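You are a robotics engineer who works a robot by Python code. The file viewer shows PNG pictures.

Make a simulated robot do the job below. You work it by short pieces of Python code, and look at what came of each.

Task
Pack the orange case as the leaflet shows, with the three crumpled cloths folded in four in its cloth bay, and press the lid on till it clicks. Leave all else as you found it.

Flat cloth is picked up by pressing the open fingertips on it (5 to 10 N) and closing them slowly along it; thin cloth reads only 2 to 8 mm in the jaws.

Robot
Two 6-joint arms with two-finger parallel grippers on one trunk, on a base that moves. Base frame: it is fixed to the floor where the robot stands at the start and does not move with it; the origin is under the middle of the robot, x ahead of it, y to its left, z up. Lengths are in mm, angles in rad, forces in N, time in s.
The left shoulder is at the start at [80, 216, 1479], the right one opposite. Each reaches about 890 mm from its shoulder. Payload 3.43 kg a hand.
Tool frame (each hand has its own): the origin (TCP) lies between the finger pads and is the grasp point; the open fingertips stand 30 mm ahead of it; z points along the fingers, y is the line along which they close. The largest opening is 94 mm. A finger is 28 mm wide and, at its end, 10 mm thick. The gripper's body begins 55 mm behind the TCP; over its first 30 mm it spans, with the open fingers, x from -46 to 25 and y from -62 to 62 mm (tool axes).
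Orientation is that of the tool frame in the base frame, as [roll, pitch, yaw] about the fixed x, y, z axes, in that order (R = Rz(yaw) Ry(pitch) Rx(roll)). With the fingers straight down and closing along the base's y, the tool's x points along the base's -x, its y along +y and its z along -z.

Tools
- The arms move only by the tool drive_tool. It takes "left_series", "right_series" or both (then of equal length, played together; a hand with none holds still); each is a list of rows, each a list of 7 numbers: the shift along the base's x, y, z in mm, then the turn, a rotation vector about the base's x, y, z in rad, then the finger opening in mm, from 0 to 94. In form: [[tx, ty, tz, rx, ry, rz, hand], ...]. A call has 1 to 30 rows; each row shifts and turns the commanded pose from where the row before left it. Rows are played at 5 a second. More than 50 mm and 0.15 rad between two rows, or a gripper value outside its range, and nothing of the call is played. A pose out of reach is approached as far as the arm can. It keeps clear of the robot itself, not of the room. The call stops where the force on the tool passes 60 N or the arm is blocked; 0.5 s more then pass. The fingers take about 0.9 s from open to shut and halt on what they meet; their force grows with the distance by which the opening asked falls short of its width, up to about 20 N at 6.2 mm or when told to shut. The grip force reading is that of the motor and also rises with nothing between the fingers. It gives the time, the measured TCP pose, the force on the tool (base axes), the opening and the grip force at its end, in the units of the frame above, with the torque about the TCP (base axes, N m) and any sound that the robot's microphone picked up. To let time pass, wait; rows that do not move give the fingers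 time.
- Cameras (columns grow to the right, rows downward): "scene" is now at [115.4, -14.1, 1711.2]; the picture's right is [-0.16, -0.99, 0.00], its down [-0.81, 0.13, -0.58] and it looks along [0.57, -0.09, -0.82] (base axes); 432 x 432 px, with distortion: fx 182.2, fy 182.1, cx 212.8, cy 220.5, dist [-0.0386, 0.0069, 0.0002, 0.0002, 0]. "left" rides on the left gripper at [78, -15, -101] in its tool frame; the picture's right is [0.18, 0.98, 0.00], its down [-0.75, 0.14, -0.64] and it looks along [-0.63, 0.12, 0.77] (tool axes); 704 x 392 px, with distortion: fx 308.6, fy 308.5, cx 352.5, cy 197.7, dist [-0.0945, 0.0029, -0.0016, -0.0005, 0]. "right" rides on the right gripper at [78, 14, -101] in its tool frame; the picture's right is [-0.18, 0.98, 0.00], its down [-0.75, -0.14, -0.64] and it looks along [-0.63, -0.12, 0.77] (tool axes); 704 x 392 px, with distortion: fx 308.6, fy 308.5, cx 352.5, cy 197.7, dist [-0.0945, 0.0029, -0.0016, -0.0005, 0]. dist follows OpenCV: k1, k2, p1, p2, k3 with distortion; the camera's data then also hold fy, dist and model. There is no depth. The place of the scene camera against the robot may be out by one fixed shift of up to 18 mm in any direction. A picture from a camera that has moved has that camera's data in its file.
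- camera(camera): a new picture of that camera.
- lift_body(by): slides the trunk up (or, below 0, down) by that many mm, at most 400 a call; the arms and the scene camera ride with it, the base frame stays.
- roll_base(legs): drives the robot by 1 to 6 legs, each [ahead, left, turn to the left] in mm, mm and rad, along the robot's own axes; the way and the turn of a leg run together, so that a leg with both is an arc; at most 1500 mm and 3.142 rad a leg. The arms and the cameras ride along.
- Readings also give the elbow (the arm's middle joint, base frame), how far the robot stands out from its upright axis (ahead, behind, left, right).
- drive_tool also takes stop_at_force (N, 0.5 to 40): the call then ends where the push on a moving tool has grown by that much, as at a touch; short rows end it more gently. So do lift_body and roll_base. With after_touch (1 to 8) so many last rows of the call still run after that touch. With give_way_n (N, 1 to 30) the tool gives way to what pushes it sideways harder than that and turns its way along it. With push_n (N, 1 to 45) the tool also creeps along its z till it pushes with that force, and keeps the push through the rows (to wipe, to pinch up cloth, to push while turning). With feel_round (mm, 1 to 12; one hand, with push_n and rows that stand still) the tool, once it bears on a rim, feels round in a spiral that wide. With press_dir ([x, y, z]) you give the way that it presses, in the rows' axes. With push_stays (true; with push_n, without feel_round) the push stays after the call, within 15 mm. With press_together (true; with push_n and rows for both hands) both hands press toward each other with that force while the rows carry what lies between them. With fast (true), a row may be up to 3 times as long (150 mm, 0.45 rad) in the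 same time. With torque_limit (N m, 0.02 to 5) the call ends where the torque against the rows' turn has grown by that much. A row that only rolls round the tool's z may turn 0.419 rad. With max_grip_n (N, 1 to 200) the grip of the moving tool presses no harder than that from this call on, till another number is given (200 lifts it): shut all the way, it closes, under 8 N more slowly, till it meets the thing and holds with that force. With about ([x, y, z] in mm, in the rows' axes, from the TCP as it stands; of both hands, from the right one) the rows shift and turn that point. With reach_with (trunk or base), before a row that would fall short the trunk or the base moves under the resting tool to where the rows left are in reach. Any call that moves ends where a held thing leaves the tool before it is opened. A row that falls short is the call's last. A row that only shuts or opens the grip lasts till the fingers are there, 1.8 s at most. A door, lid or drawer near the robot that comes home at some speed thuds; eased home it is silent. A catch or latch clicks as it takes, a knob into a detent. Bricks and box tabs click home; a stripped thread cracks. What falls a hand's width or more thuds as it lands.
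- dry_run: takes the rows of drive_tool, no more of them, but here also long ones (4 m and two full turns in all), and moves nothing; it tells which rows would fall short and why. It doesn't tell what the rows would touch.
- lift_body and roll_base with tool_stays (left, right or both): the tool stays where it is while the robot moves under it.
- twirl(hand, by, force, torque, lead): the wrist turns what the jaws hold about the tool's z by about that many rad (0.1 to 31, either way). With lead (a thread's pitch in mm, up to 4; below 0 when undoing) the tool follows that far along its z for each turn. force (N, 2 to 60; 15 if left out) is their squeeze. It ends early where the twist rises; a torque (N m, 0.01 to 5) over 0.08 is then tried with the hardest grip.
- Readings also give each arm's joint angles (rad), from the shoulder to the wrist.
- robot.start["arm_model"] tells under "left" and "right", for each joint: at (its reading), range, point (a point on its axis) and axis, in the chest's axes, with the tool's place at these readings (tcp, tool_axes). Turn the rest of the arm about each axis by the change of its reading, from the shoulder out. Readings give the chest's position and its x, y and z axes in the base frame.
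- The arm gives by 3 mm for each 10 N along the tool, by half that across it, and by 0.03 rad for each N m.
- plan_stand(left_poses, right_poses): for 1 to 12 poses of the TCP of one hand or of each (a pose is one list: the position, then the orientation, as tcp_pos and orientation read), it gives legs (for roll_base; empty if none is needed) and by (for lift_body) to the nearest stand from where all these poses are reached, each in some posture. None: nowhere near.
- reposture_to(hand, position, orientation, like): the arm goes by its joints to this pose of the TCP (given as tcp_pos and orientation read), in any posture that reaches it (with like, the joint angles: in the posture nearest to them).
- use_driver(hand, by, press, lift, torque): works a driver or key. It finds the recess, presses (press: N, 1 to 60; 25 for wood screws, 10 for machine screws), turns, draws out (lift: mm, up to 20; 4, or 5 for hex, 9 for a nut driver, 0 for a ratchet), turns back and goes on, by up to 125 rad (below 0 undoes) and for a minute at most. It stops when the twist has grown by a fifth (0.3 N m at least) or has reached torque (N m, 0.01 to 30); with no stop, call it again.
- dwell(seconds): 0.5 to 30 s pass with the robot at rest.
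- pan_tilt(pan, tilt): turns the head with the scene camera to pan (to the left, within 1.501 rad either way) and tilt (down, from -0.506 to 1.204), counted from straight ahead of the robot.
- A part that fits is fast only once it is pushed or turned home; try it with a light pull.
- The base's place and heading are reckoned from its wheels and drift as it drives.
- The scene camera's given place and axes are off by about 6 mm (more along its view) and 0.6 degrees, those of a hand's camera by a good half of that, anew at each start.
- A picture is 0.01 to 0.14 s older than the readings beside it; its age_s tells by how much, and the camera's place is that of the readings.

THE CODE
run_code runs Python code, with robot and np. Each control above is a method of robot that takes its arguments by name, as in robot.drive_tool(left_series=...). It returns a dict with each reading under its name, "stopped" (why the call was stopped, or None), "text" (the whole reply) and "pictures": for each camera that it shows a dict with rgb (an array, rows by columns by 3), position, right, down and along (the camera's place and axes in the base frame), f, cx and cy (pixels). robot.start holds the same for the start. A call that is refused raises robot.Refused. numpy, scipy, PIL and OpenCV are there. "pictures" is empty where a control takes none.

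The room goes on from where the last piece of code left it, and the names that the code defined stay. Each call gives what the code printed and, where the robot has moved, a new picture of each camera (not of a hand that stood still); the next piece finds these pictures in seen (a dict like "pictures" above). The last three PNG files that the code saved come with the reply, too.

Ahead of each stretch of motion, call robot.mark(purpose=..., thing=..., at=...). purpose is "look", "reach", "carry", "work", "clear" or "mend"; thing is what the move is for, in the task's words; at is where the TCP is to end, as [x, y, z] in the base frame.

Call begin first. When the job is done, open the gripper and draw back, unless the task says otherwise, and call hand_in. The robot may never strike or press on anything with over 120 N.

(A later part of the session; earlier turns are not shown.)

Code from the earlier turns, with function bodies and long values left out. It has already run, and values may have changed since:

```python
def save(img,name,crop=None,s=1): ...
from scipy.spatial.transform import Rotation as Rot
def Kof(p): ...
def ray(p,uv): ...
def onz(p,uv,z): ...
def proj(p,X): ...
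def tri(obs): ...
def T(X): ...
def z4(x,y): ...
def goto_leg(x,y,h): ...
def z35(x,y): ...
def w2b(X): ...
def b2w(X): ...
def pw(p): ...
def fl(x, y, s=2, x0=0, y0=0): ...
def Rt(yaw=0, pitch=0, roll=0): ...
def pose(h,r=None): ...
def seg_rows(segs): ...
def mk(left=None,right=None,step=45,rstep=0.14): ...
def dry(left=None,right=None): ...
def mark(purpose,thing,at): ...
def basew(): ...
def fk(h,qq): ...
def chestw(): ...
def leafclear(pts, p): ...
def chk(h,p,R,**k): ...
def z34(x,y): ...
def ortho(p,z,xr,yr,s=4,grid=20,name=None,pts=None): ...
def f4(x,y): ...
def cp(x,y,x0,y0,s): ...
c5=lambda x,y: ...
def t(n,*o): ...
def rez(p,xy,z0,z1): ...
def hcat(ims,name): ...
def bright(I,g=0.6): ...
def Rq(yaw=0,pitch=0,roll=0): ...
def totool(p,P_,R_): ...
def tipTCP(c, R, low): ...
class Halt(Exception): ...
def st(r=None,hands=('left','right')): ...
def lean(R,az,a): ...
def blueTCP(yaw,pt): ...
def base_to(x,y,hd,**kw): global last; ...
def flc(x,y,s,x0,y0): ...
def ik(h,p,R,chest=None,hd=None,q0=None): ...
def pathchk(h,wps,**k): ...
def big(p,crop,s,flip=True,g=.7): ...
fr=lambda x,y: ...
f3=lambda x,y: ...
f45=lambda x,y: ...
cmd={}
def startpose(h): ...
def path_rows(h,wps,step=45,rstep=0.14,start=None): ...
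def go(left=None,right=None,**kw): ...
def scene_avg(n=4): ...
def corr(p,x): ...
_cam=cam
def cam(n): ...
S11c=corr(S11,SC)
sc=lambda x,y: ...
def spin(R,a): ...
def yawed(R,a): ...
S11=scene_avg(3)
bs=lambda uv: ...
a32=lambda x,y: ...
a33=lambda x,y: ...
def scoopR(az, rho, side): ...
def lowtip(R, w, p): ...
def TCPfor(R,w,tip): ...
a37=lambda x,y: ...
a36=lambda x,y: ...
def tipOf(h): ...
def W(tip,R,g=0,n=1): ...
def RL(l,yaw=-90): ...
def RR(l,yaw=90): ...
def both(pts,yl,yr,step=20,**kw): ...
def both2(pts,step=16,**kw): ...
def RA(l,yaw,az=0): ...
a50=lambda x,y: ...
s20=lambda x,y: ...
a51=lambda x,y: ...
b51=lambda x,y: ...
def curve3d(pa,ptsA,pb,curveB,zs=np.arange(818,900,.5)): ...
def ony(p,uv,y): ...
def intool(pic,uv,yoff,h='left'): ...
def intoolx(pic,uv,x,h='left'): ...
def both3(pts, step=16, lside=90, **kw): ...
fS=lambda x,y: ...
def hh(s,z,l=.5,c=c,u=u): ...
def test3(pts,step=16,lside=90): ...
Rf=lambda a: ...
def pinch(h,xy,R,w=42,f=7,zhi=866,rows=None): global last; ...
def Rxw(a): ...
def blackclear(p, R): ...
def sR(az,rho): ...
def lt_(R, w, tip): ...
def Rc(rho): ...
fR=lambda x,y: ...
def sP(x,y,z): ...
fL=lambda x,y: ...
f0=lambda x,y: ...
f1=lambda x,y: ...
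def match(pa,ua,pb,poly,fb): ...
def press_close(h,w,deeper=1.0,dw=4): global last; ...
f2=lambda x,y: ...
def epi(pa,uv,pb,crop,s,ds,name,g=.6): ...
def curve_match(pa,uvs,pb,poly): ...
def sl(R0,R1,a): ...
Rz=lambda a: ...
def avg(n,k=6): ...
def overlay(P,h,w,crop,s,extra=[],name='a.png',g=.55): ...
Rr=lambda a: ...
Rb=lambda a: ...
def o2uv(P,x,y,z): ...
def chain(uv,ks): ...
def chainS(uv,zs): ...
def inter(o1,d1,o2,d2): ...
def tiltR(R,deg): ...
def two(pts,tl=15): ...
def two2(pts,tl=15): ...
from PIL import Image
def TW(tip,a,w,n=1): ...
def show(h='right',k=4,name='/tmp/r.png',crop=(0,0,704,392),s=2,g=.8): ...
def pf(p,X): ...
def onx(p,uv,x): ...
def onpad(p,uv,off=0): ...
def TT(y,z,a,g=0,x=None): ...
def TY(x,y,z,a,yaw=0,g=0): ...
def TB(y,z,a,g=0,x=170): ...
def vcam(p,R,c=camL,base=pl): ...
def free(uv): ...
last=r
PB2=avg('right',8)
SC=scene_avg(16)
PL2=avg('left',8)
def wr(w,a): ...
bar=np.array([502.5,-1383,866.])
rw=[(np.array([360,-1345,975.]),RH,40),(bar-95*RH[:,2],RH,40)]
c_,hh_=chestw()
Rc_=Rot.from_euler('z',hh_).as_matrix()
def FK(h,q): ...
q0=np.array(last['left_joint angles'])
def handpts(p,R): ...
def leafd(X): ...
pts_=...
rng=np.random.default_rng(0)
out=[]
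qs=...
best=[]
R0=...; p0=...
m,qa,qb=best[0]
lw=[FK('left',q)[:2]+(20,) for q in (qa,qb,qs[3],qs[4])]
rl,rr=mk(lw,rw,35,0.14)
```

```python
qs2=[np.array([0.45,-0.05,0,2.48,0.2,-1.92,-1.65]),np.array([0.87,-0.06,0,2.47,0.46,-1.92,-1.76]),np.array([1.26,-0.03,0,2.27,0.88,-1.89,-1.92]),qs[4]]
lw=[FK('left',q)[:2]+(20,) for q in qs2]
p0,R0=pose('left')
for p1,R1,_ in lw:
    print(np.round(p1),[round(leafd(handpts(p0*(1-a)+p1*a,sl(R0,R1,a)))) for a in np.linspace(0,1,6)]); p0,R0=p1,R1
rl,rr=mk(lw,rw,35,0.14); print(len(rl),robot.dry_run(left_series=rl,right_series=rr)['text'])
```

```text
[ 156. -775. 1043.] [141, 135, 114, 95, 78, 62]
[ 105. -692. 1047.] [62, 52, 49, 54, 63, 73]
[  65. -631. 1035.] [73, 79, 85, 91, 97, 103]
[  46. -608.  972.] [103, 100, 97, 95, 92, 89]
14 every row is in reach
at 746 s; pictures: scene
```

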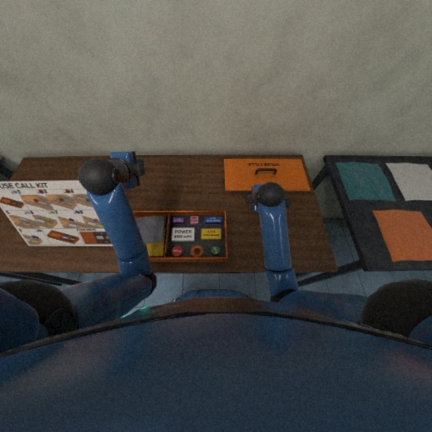

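```python
mark('reach','lid',bar)
r=go(left=lw,right=rw,step=35)
PB3=avg('right',10); big(PB3,(0,0,704,392),2,True,.8).save('/tmp/z.png')
SC2=scene_avg(20); ortho(SC2,872,(0,300),(-1200,-680),2.6,20,'/tmp/o2.png')
PL3=avg('left',12); Image.fromarray(np.ascontiguousarray(np.rot90(PL3['rgb'],1))).resize((784,1408),Image.LANCZOS).save('/tmp/l.png')
```

```text
left [  45.4 -607.6  972.1] ypr [-81.5  43.3  53.4] F [-1.8  1.9  1.9] w 19.8 gf 0.1
  right [  456.4 -1381.9   949.4] ypr [ 89.8  -0.2 -28.6] F [0.5 0.4 1.2] w 40.4 gf 0.0
Traceback (most recent call last):
  File "code370", line 4, in <module>
    SC2=scene_avg(20); ortho(SC2,872,(0,300),(-1200,-680),2.6,20,'/tmp/o2.png')
  File "code70", line 26, in scene_avg
    ps=[cam('scene') for i in range(n)]; p=ps[-1]; p['rgb']=np.mean([x['rgb'] for x in ps],0).astype(np.uint8); return p
        ~~~^^^^^^^^^
  File "code74", line 10, in cam
    def cam(n): p=_cam(n); return corr(p,SC) if n=='scene' else p
                                  ~~~~^^^^^^
  File "code74", line 3, in corr
    q=dict(p); Rc=np.stack([p['right'],p['down'],p['along']],1); q['position']=p['position']+Rc@x[:3]
                                                                                                ~^^^^
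KeyError: slice(None, 3, None)
at 750 s; pictures: scene, right, left, z.png
```

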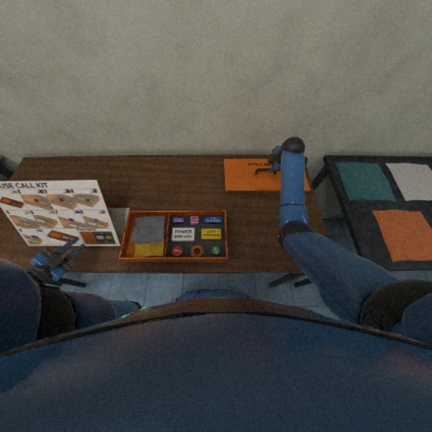

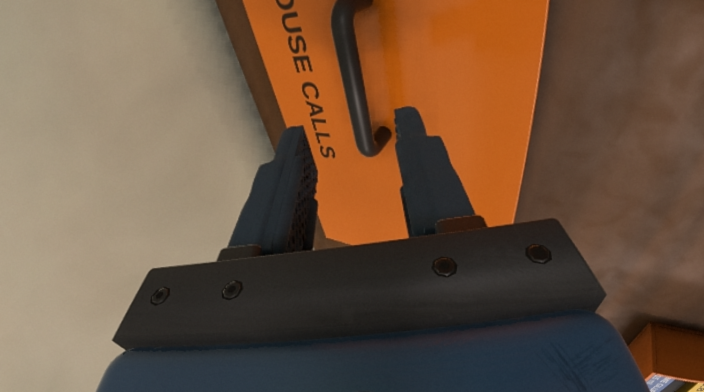

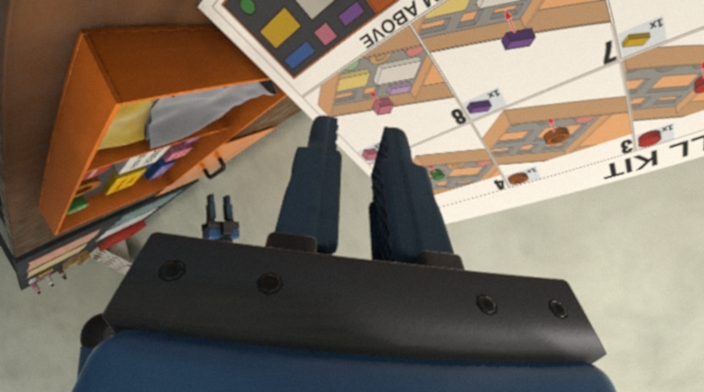

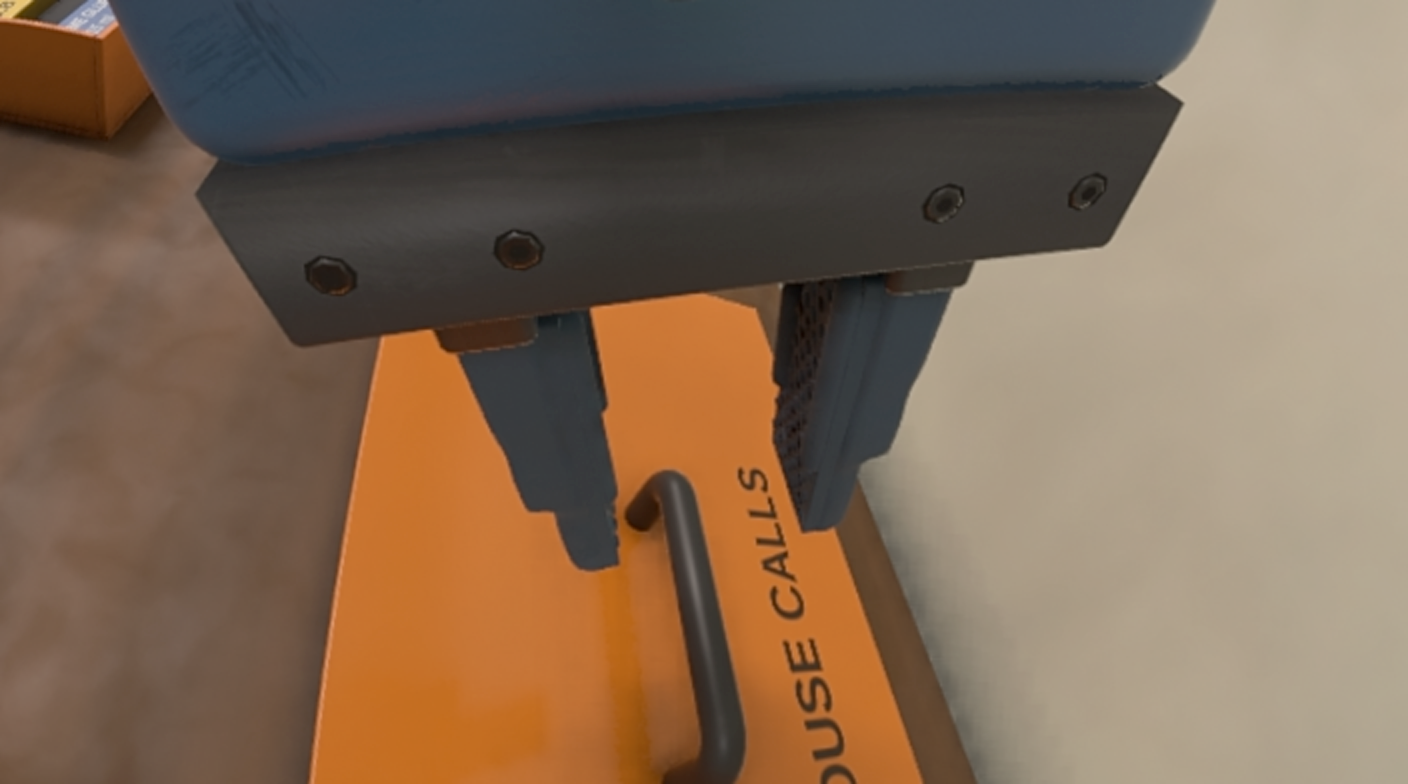

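```python
import linecache
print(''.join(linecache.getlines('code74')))
SC1=SC
raw=_cam('scene'); print(raw['position'],SC1['position'])
import sys
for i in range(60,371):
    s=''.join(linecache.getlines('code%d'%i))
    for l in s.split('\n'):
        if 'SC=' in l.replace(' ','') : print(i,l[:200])
```

```text
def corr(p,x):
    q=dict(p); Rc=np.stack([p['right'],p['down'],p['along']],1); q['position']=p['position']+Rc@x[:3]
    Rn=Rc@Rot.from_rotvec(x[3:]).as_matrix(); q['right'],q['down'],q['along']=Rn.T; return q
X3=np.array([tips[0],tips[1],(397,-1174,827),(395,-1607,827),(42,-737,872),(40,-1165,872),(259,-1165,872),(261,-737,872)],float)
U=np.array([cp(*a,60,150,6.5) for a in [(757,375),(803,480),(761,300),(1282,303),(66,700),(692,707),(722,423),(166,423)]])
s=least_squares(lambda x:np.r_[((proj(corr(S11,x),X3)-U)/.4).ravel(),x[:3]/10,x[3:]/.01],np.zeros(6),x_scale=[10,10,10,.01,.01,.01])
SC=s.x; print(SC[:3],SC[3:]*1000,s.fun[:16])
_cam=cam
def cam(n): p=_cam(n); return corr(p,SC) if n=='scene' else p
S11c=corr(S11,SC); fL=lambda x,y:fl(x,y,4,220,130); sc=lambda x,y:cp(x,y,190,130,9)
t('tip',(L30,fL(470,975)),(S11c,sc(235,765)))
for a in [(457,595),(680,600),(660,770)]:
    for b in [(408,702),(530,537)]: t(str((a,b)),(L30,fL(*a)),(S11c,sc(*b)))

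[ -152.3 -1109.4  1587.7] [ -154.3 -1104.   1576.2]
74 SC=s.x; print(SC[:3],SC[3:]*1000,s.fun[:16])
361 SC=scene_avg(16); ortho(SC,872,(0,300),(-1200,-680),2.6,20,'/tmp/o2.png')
at 750 s; pictures: none, as the robot has not moved
```

```python
Ra_=np.stack([S11['right'],S11['down'],S11['along']],1); Rb_=np.stack([S11c['right'],S11c['down'],S11c['along']],1)
SC=np.r_[Ra_.T@(S11c['position']-S11['position']),Rot.from_matrix(Ra_.T@Rb_).as_rotvec()]
print(SC[:3],SC[3:]*1000, cam('scene')['position'],SC1['position'])
SC2=scene_avg(20); ortho(SC2,872,(0,300),(-1200,-680),2.6,20,'/tmp/o2.png')
PL3=avg('left',12); big(PL3,(390,130,704,392),4,True,.7).save('/tmp/l.png')
big(PB3,(290,220,420,392),6,True,.7).save('/tmp/z.png')
```

```text
[0. 0. 0.] [0. 0. 0.] [ -152.3 -1109.4  1587.7] [ -154.3 -1104.   1576.2]
at 750 s; pictures: o2.png, l.png, z.png
```

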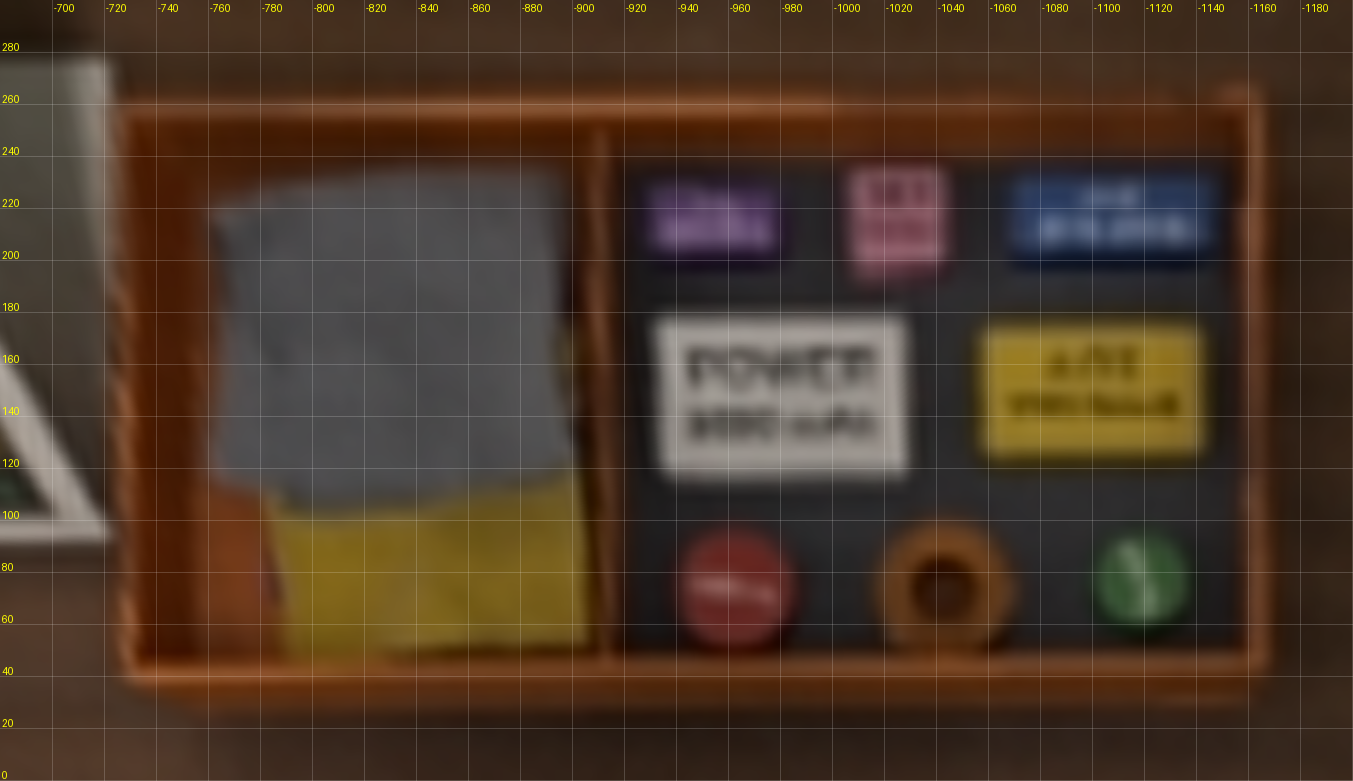

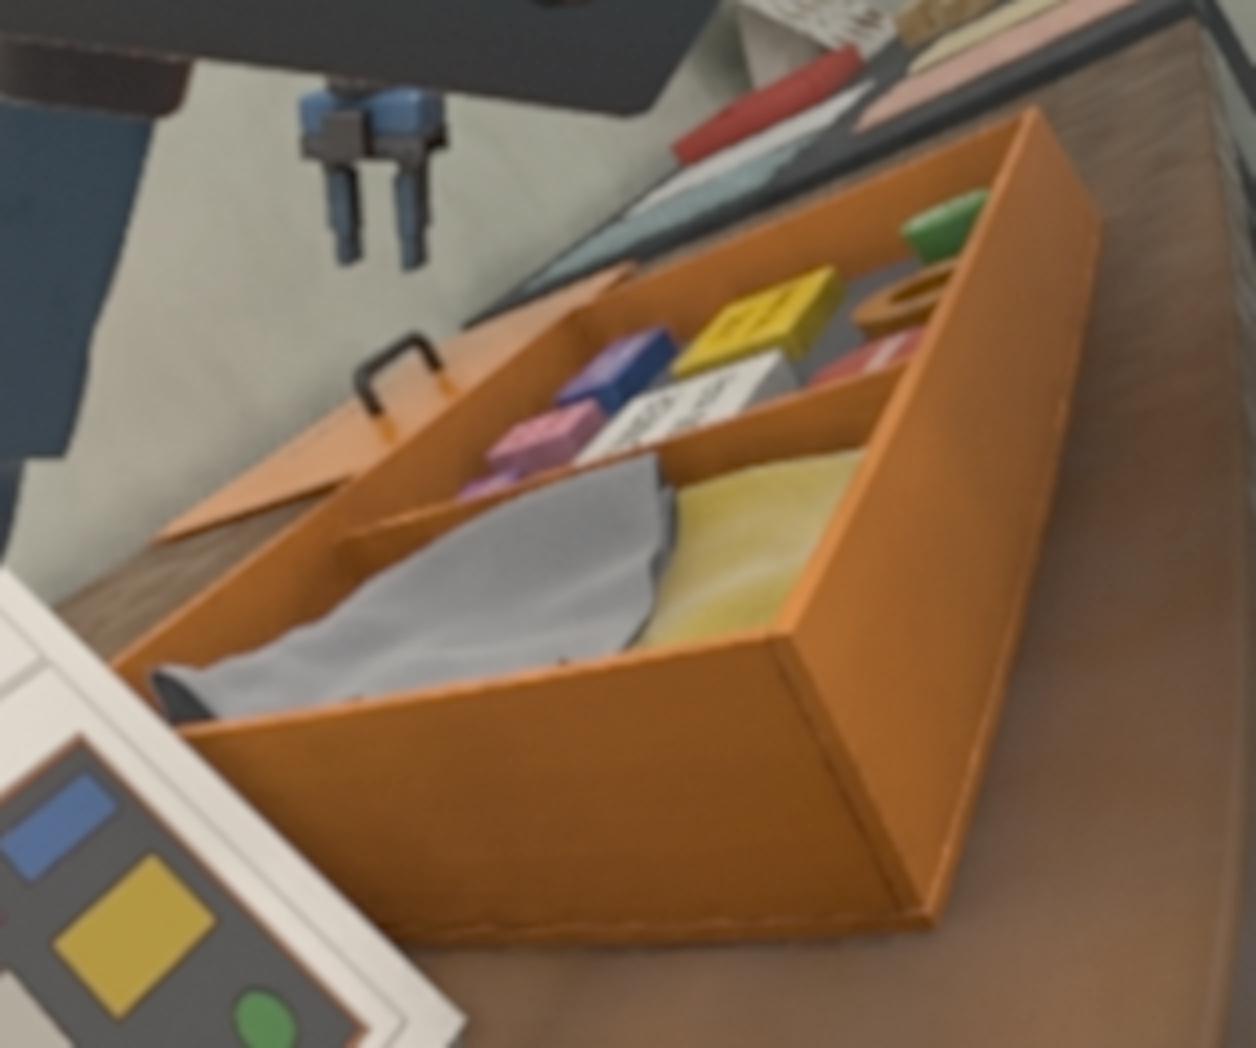

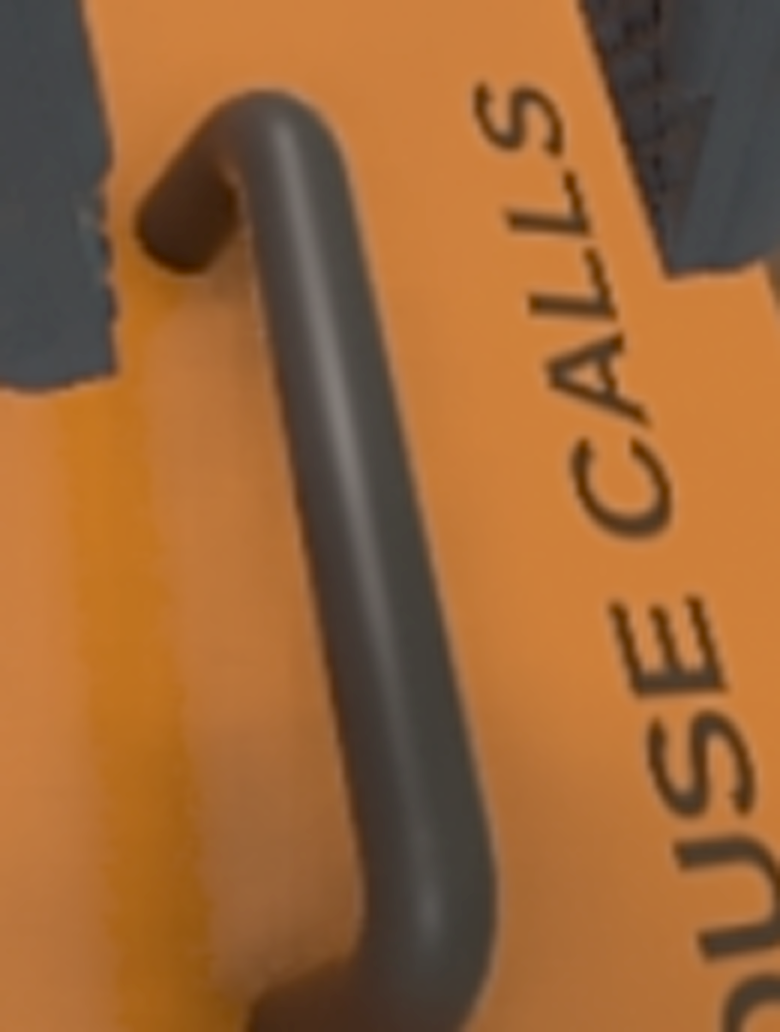

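```python
raw=_cam('scene')
Ra_=np.stack([raw['right'],raw['down'],raw['along']],1); Rb_=np.stack([SC1['right'],SC1['down'],SC1['along']],1)
SC=np.r_[Ra_.T@(SC1['position']-raw['position']),Rot.from_matrix(Ra_.T@Rb_).as_rotvec()]
print(SC[:3],SC[3:]*1000)
SC2=scene_avg(24); ortho(SC2,872,(0,300),(-1200,-680),2.6,20,'/tmp/o2.png')
fL=lambda a,b: fl(a,b,4,390,130); fR=lambda a,b: fl(a,b,6,290,220)
print('FL rim',onz(PL3,fL(790,630),872),'FL bot',onz(PL3,fL(935,925),821.5),'FR rim',onz(PL3,fL(1035,106),872),'FR bot',onz(PL3,fL(1103,222),821.5))
print('BR rim',onz(PB3,fl(103,38),872),'bot',onz(PB3,fl(108,137),821))
print('FR tri',tri([(PL3,fL(1035,106)),(PL2,cp(4,664,0,0,2))]))
print('post1 foot',tri([(PB3,fR(178,238)),(PB2,fl(1034,749))]),onz(PB3,fR(178,238),828))
print('post1 top',tri([(PB3,fR(280,135)),(PB2,fl(1085,741))]))
print('post1 foot L',tri([(PB3,fR(178,238)),(PL3,fL(377,412))]))
for z in (858,862,866,870): print(z,np.round(onz(PB3,fR(290,170),z),1),np.round(onz(PB3,fR(428,900),z),1), np.round(onz(PB3,fR(300,500),z)-onz(PB3,fR(418,478),z),1))
for a in ((383,338),(345,530),(310,782),(756,309),(840,545),(920,780),(705,295)): print(a,np.round(onz(PB3,fl(*a),828),1))
```

```text
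[-5.4  7.   9.3] [-3.9 -1.   5.3]
FL rim [  31.8 -724.8  872. ] FL bot [  31.9 -724.9  821.5] FR rim [   33.7 -1148.8   872. ] FR bot [   32.8 -1145.7   821.5]
BR rim [  255.7 -1165.6   872. ] bot [  254.9 -1163.1   821. ]
FR tri (array([   35.4, -1160.6,   870.5]), [np.float64(0.0666965115038133), np.float64(0.06669651150386997)])
post1 foot (array([  504.1, -1335.5,   829.5]), [np.float64(1.2325111043419101), np.float64(1.2325111043422599)]) [  504.  -1335.9   828. ]
post1 top (array([  503.6, -1338.8,   859.5]), [np.float64(0.045868791084743454), np.float64(0.045868791084527474)])
post1 foot L (array([  504.1, -1335.8,   827.6]), [np.float64(0.16123063915936955), np.float64(0.16123063915915645)])
858 [  505.1 -1342.8   858. ] [  505.  -1427.3   858. ] [-16.   -2.8   0. ]
862 [  502.6 -1345.5   862. ] [  502.5 -1428.1   862. ] [-15.6  -2.8   0. ]
866 [  500.1 -1348.1   866. ] [  499.9 -1428.8   866. ] [-15.2  -2.7   0. ]
870 [  497.5 -1350.8   870. ] [  497.4 -1429.5   870. ] [-14.9  -2.6   0. ]
(383, 338) [  396.6 -1262.5   828. ]
(345, 530) [  396.1 -1351.    828. ]
(310, 782) [  396.3 -1425.3   828. ]
(756, 309) [  612.1 -1169.2   828. ]
(840, 545) [  612.3 -1341.    828. ]
(920, 780) [  612.  -1446.7   828. ]
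(705, 295) [  572.3 -1170.3   828. ]
at 750 s; pictures: o2.png
```

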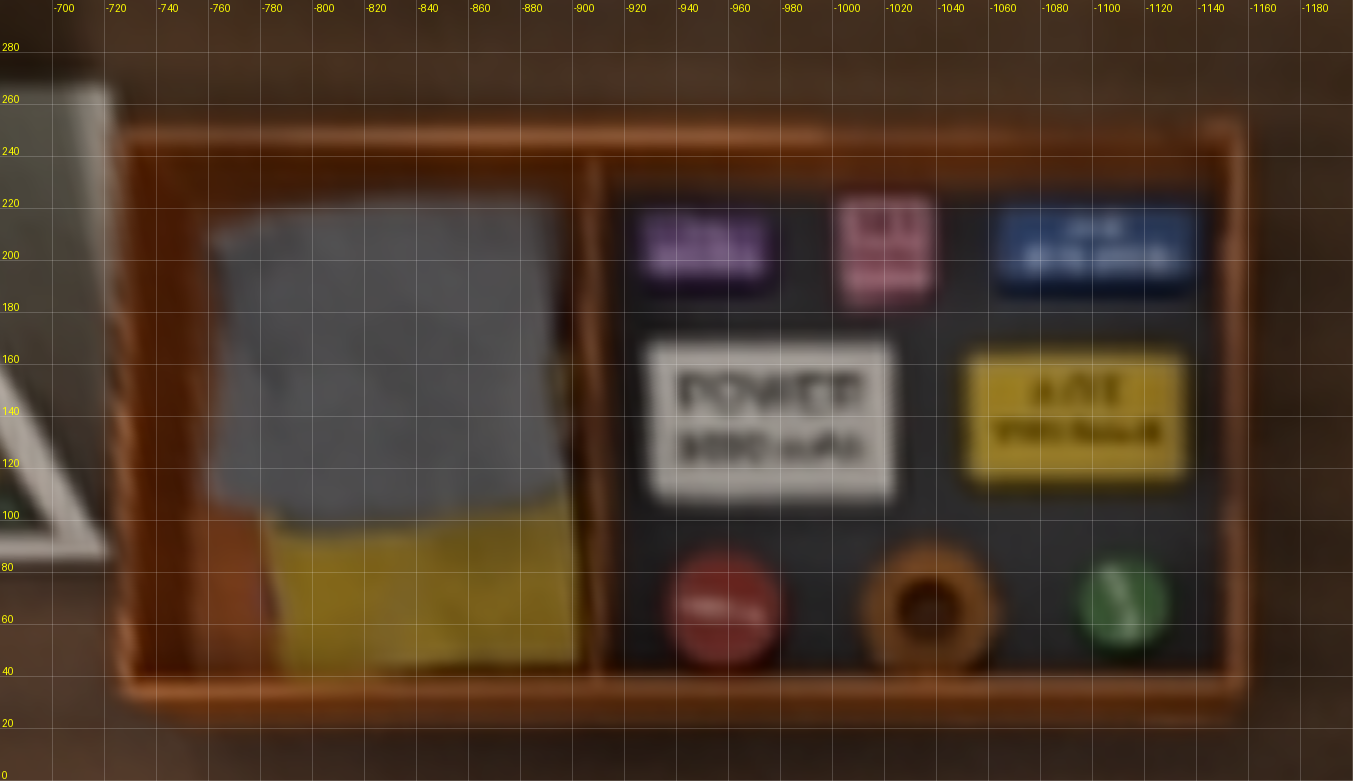

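```python
bar=np.array([504.1,-1384.5,860.]); RH=RA(.5,90)
G=bar-15*RH[:,2]
rw=[(bar-50*RH[:,2],RH,36),(G,RH,33),(G,RH,0),(G,RH,0,3)]
pathchk('right',rw[:2])
mark('reach','lid',G)
r=go(right=rw,step=14)
PB4=avg('right',10); big(PB4,(0,0,704,392),2,True,.8).save('/tmp/z.png')
PL4=avg('left',12); big(PL4,(420,130,560,280),8,True,.7).save('/tmp/l.png')
```

```text
right [  480.1 -1384.5   903.9] maxerr 0.0 leaf 651 elbowz 1084 [0.11, 0.62, 0.0, 1.03, 0.06, -1.16, -1.69]
right [  496.9 -1384.5   873.2] maxerr 0.0 leaf 651 elbowz 1116 [0.11, 0.71, 0.0, 0.78, 0.06, -0.99, -1.69]
  right [  497.4 -1385.    873. ] ypr [ 90.3   0.3 -28.5] F [-1.   0.7  1.4] w 13.5 gf 20.4
at 754 s; pictures: scene, right, z.png, l.png
```

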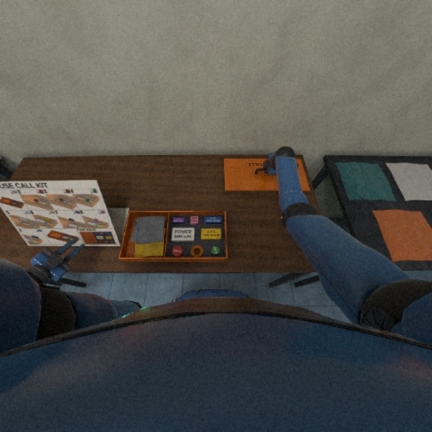

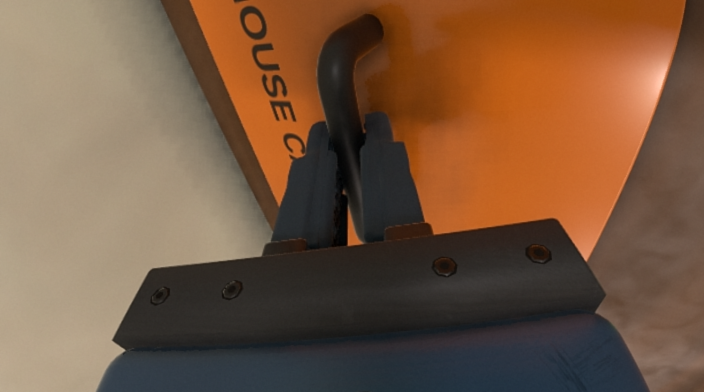

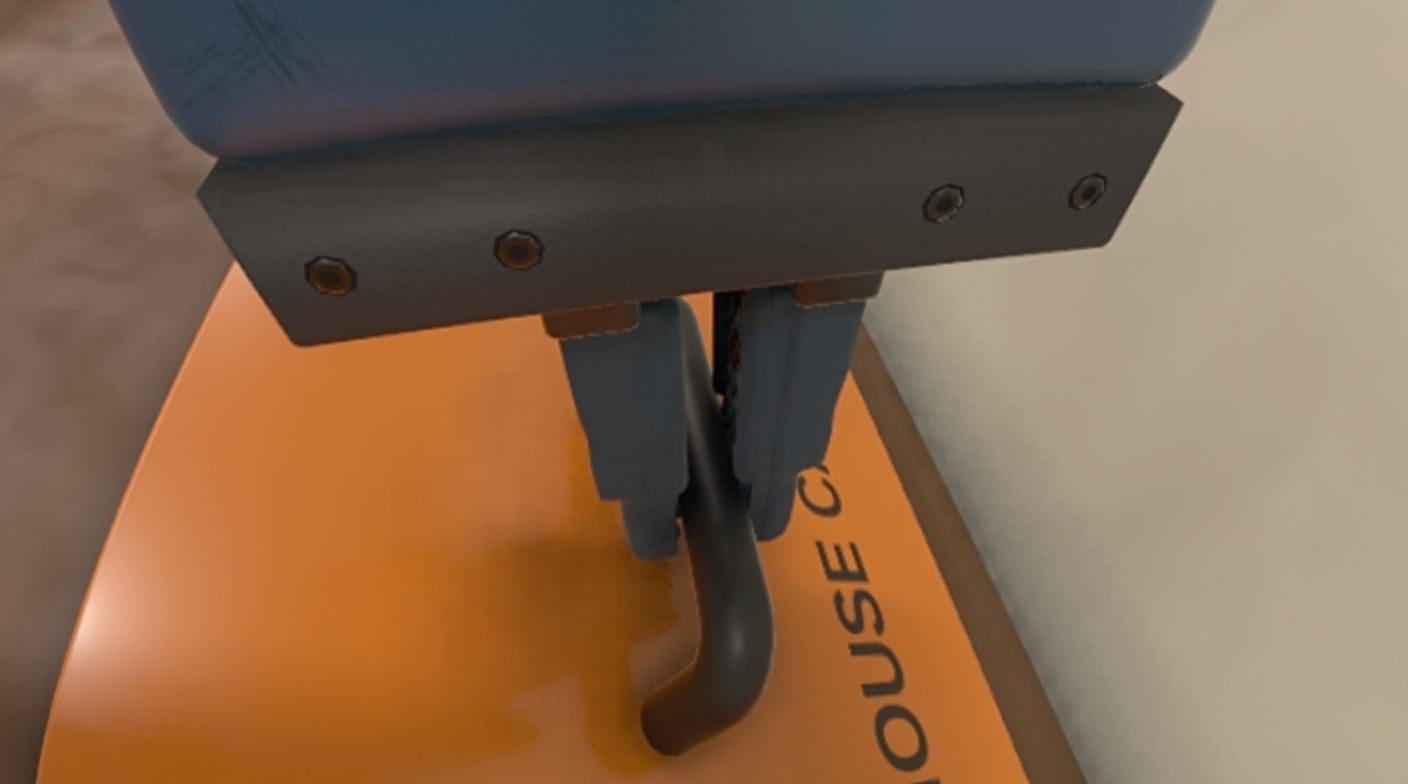

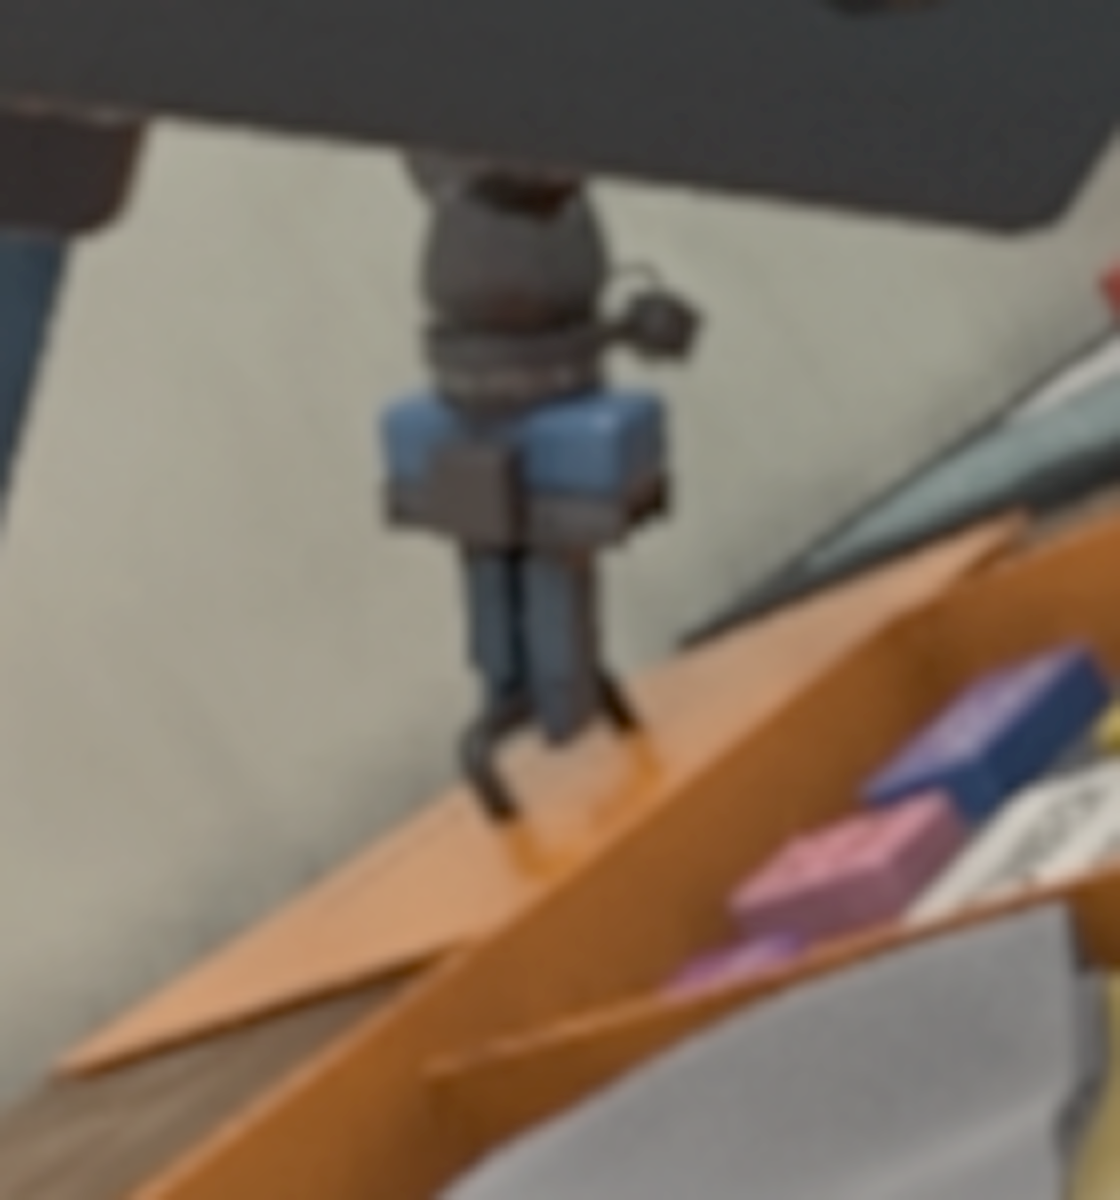

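```python
P4,R4=pose('right'); F4=np.array(last['right_force'])
print('post2',onz(PB4,fl(668,727),828)); 
for a in ((233,265),(135,465),(75,625),(40,775),(850,372),(940,570),(1028,780)): print(a,np.round(onz(PB4,fl(*a),828),1))
def HP(x,y,z): return (G+np.array([x-504.1,y+1384.5,z-828]),RH,0)
rw=[HP(502,-1383,850),HP(480,-1360,895),HP(400,-1255,918),HP(220,-1040,918),HP(160,-970,908),HP(145,-950,898)]
pathchk('right',rw)
mark('carry','lid',HP(145,-945,875)[0])
r=go(right=rw[:1],step=11,quiet=True)
r=go(right=rw[1:],step=30)
print(np.array(last['right_force'])-F4,last['right_torque'])
PB5=avg('right',10); big(PB5,(0,0,704,392),2,True,.8).save('/tmp/z.png')
PL5=avg('left',12); big(PL5,(390,130,704,392),4,True,.7).save('/tmp/l.png')
SC5=scene_avg(20); big(SC5,(100,185,245,275),9,False,.8).save('/tmp/s.png')
```

```text
post2 [  504.3 -1434.9   828. ]
(233, 265) [  397.5 -1324.5   828. ]
(135, 465) [  396.7 -1386.1   828. ]
(75, 625) [  396.8 -1418.2   828. ]
(40, 775) [  397.3 -1442.5   828. ]
(850, 372) [  613.  -1303.6   828. ]
(940, 570) [  614.1 -1394.1   828. ]
(1028, 780) [  613.8 -1459.5   828. ]
right [  494.8 -1383.    895.2] maxerr 0.0 leaf 651 elbowz 1109 [0.1, 0.68, 0.0, 0.9, 0.05, -1.08, -1.68]
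right [  472.8 -1360.    940.2] maxerr 0.0 leaf 637 elbowz 1087 [0.06, 0.59, 0.0, 1.2, 0.03, -1.29, -1.63]
right [  392.8 -1255.    963.2] maxerr 0.0 leaf 542 elbowz 1045 [-0.15, 0.39, 0.0, 1.61, -0.07, -1.5, -1.43]
right [  212.8 -1040.    963.2] maxerr 0.0 leaf 325 elbowz 1020 [-0.78, 0.21, 0.0, 1.87, -0.35, -1.7, -0.9]
right [ 152.8 -970.   953.2] maxerr 0.0 leaf 257 elbowz 1021 [-0.99, 0.24, 0.0, 1.79, -0.42, -1.73, -0.71]
right [ 137.8 -950.   943.2] maxerr 0.0 leaf 238 elbowz 1026 [-1.05, 0.26, 0.0, 1.74, -0.43, -1.72, -0.64]
Traceback (most recent call last):
  File "code375", line 9, in <module>
    r=go(right=rw[1:],step=30)
  File "code70", line 19, in go
    try: return _go(left,right,**kw)
                ~~~^^^^^^^^^^^^^^^^^
  File "code32", line 13, in go
    if not tx.startswith('every row is in reach'): raise Halt('DRY: '+tx)
                                                   ^^^^^^^^^^^^^^^^^^^^^^
Halt: DRY: right hand would fall short: row 22 (row 22: the arm would meet the robot's body; short by 26.0 mm and 0.0 rad; no clear posture reaches the last pose from here; it does with the base 0.0 mm ahead and 100.0 to the left; it does with the tool turned by [-0.105, 0.244, 0.0] rad about the base axes; with reach_with the robot looks for a place from which the rows are in reach)
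at 755 s; pictures: scene, right
```

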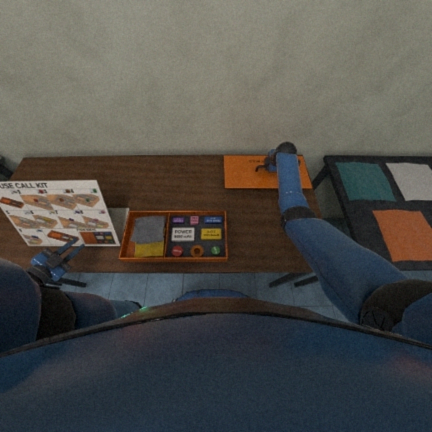

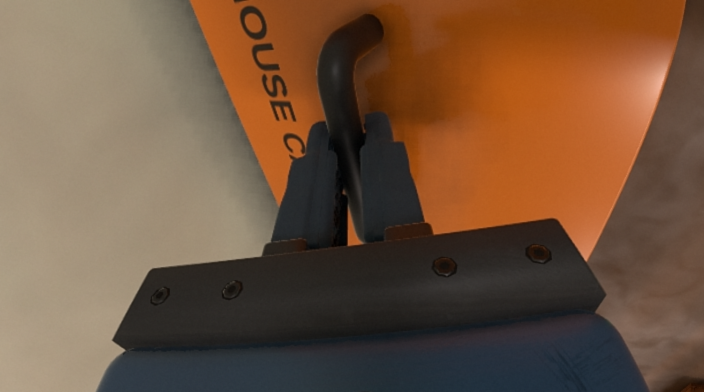

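```python
print(np.array(last['right_force'])-F4,last['right_torque'])
def drytest(dx,dy):
    w=[HP(480,-1360,895),HP(400,-1255,918),HP(145-dx,-945-dy,905),HP(145-dx,-945-dy,865)]
    rl,rr=mk(None,w,45,0.14); return robot.dry_run(right_series=rr)['text'][:110]
for dx,dy in ((0,40),(0,70),(-30,0),(-60,0),(-30,30),(-50,40),(-20,20),(-10,10)): print(dx,dy,drytest(dx,dy))
```

```text
[ 0.4  1.2 -3.7] [-0.45, 0.03, -0.05]
0 40 right hand would fall short: row 14 (row 14: the arm would meet the robot's body; short by 6.0 mm and 0.0 rad;
0 70 every row is in reach
-30 0 every row is in reach
-60 0 every row is in reach
-30 30 every row is in reach
-50 40 every row is in reach
-20 20 every row is in reach
-10 10 right hand would fall short: row 14 (row 14: the arm would meet the robot's body; short by 13.0 mm and 0.0 rad
at 755 s; pictures: scene
```

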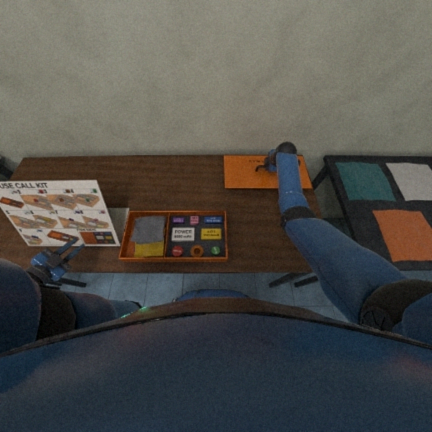

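```python
b0=basew(); pL0=pose('left'); pR0=pose('right')
mark('carry','lid',HP(145,-945,875)[0])
r=base_to(b0[0]-55,b0[1]+15,b0[2]); cmd.clear()
PL5a=avg('left',12); SC5a=scene_avg(20)
p_=pose('right')[0]-G+[504.1,-1384.5,828]; print('lid at',p_)
rw=[HP(p_[0]-15,p_[1]+20,895),HP(360,-1240,918),HP(220,-1045,918),HP(160,-975,908),HP(145,-955,898)]
r=go(right=rw,step=30)
print(np.array(last['right_force'])-F4,last['right_torque'])
PB5=avg('right',10); big(PB5,(0,0,704,392),2,True,.8).save('/tmp/z.png')
PL5=avg('left',12); big(PL5,(390,130,704,392),4,True,.7).save('/tmp/l.png')
SC5=scene_avg(20); big(SC5,(100,175,245,265),9,False,.8).save('/tmp/s.png')
```

```text
left [ -11.7 -592.4  972.9] ypr [-81.2  43.2  53.3] F [-3.2  0.6  2.2] w 19.8 gf 0.1
  right [  438.  -1367.2   898.1] ypr [ 89.9  -0.1 -28.9] F [-0.6  1.3 -2.3] w 13.5 gf 19.7
base [ -310.4 -1096.5     0. ] (array([ -314. , -1094.3,  1366.8]), np.float64(0.0027849284672091246))
lid at [  445.1 -1367.2   852.9]
  right [ 139.5 -955.5  941.1] ypr [ 90.2   0.3 -28.3] F [-0.1  0.4 -3.6] w 13.5 gf 20.1
[ 0.9  0.1 -5. ] [-0.09, -0.05, 0.12]
at 761 s; pictures: scene, right, left, z.png, l.png, s.png
```

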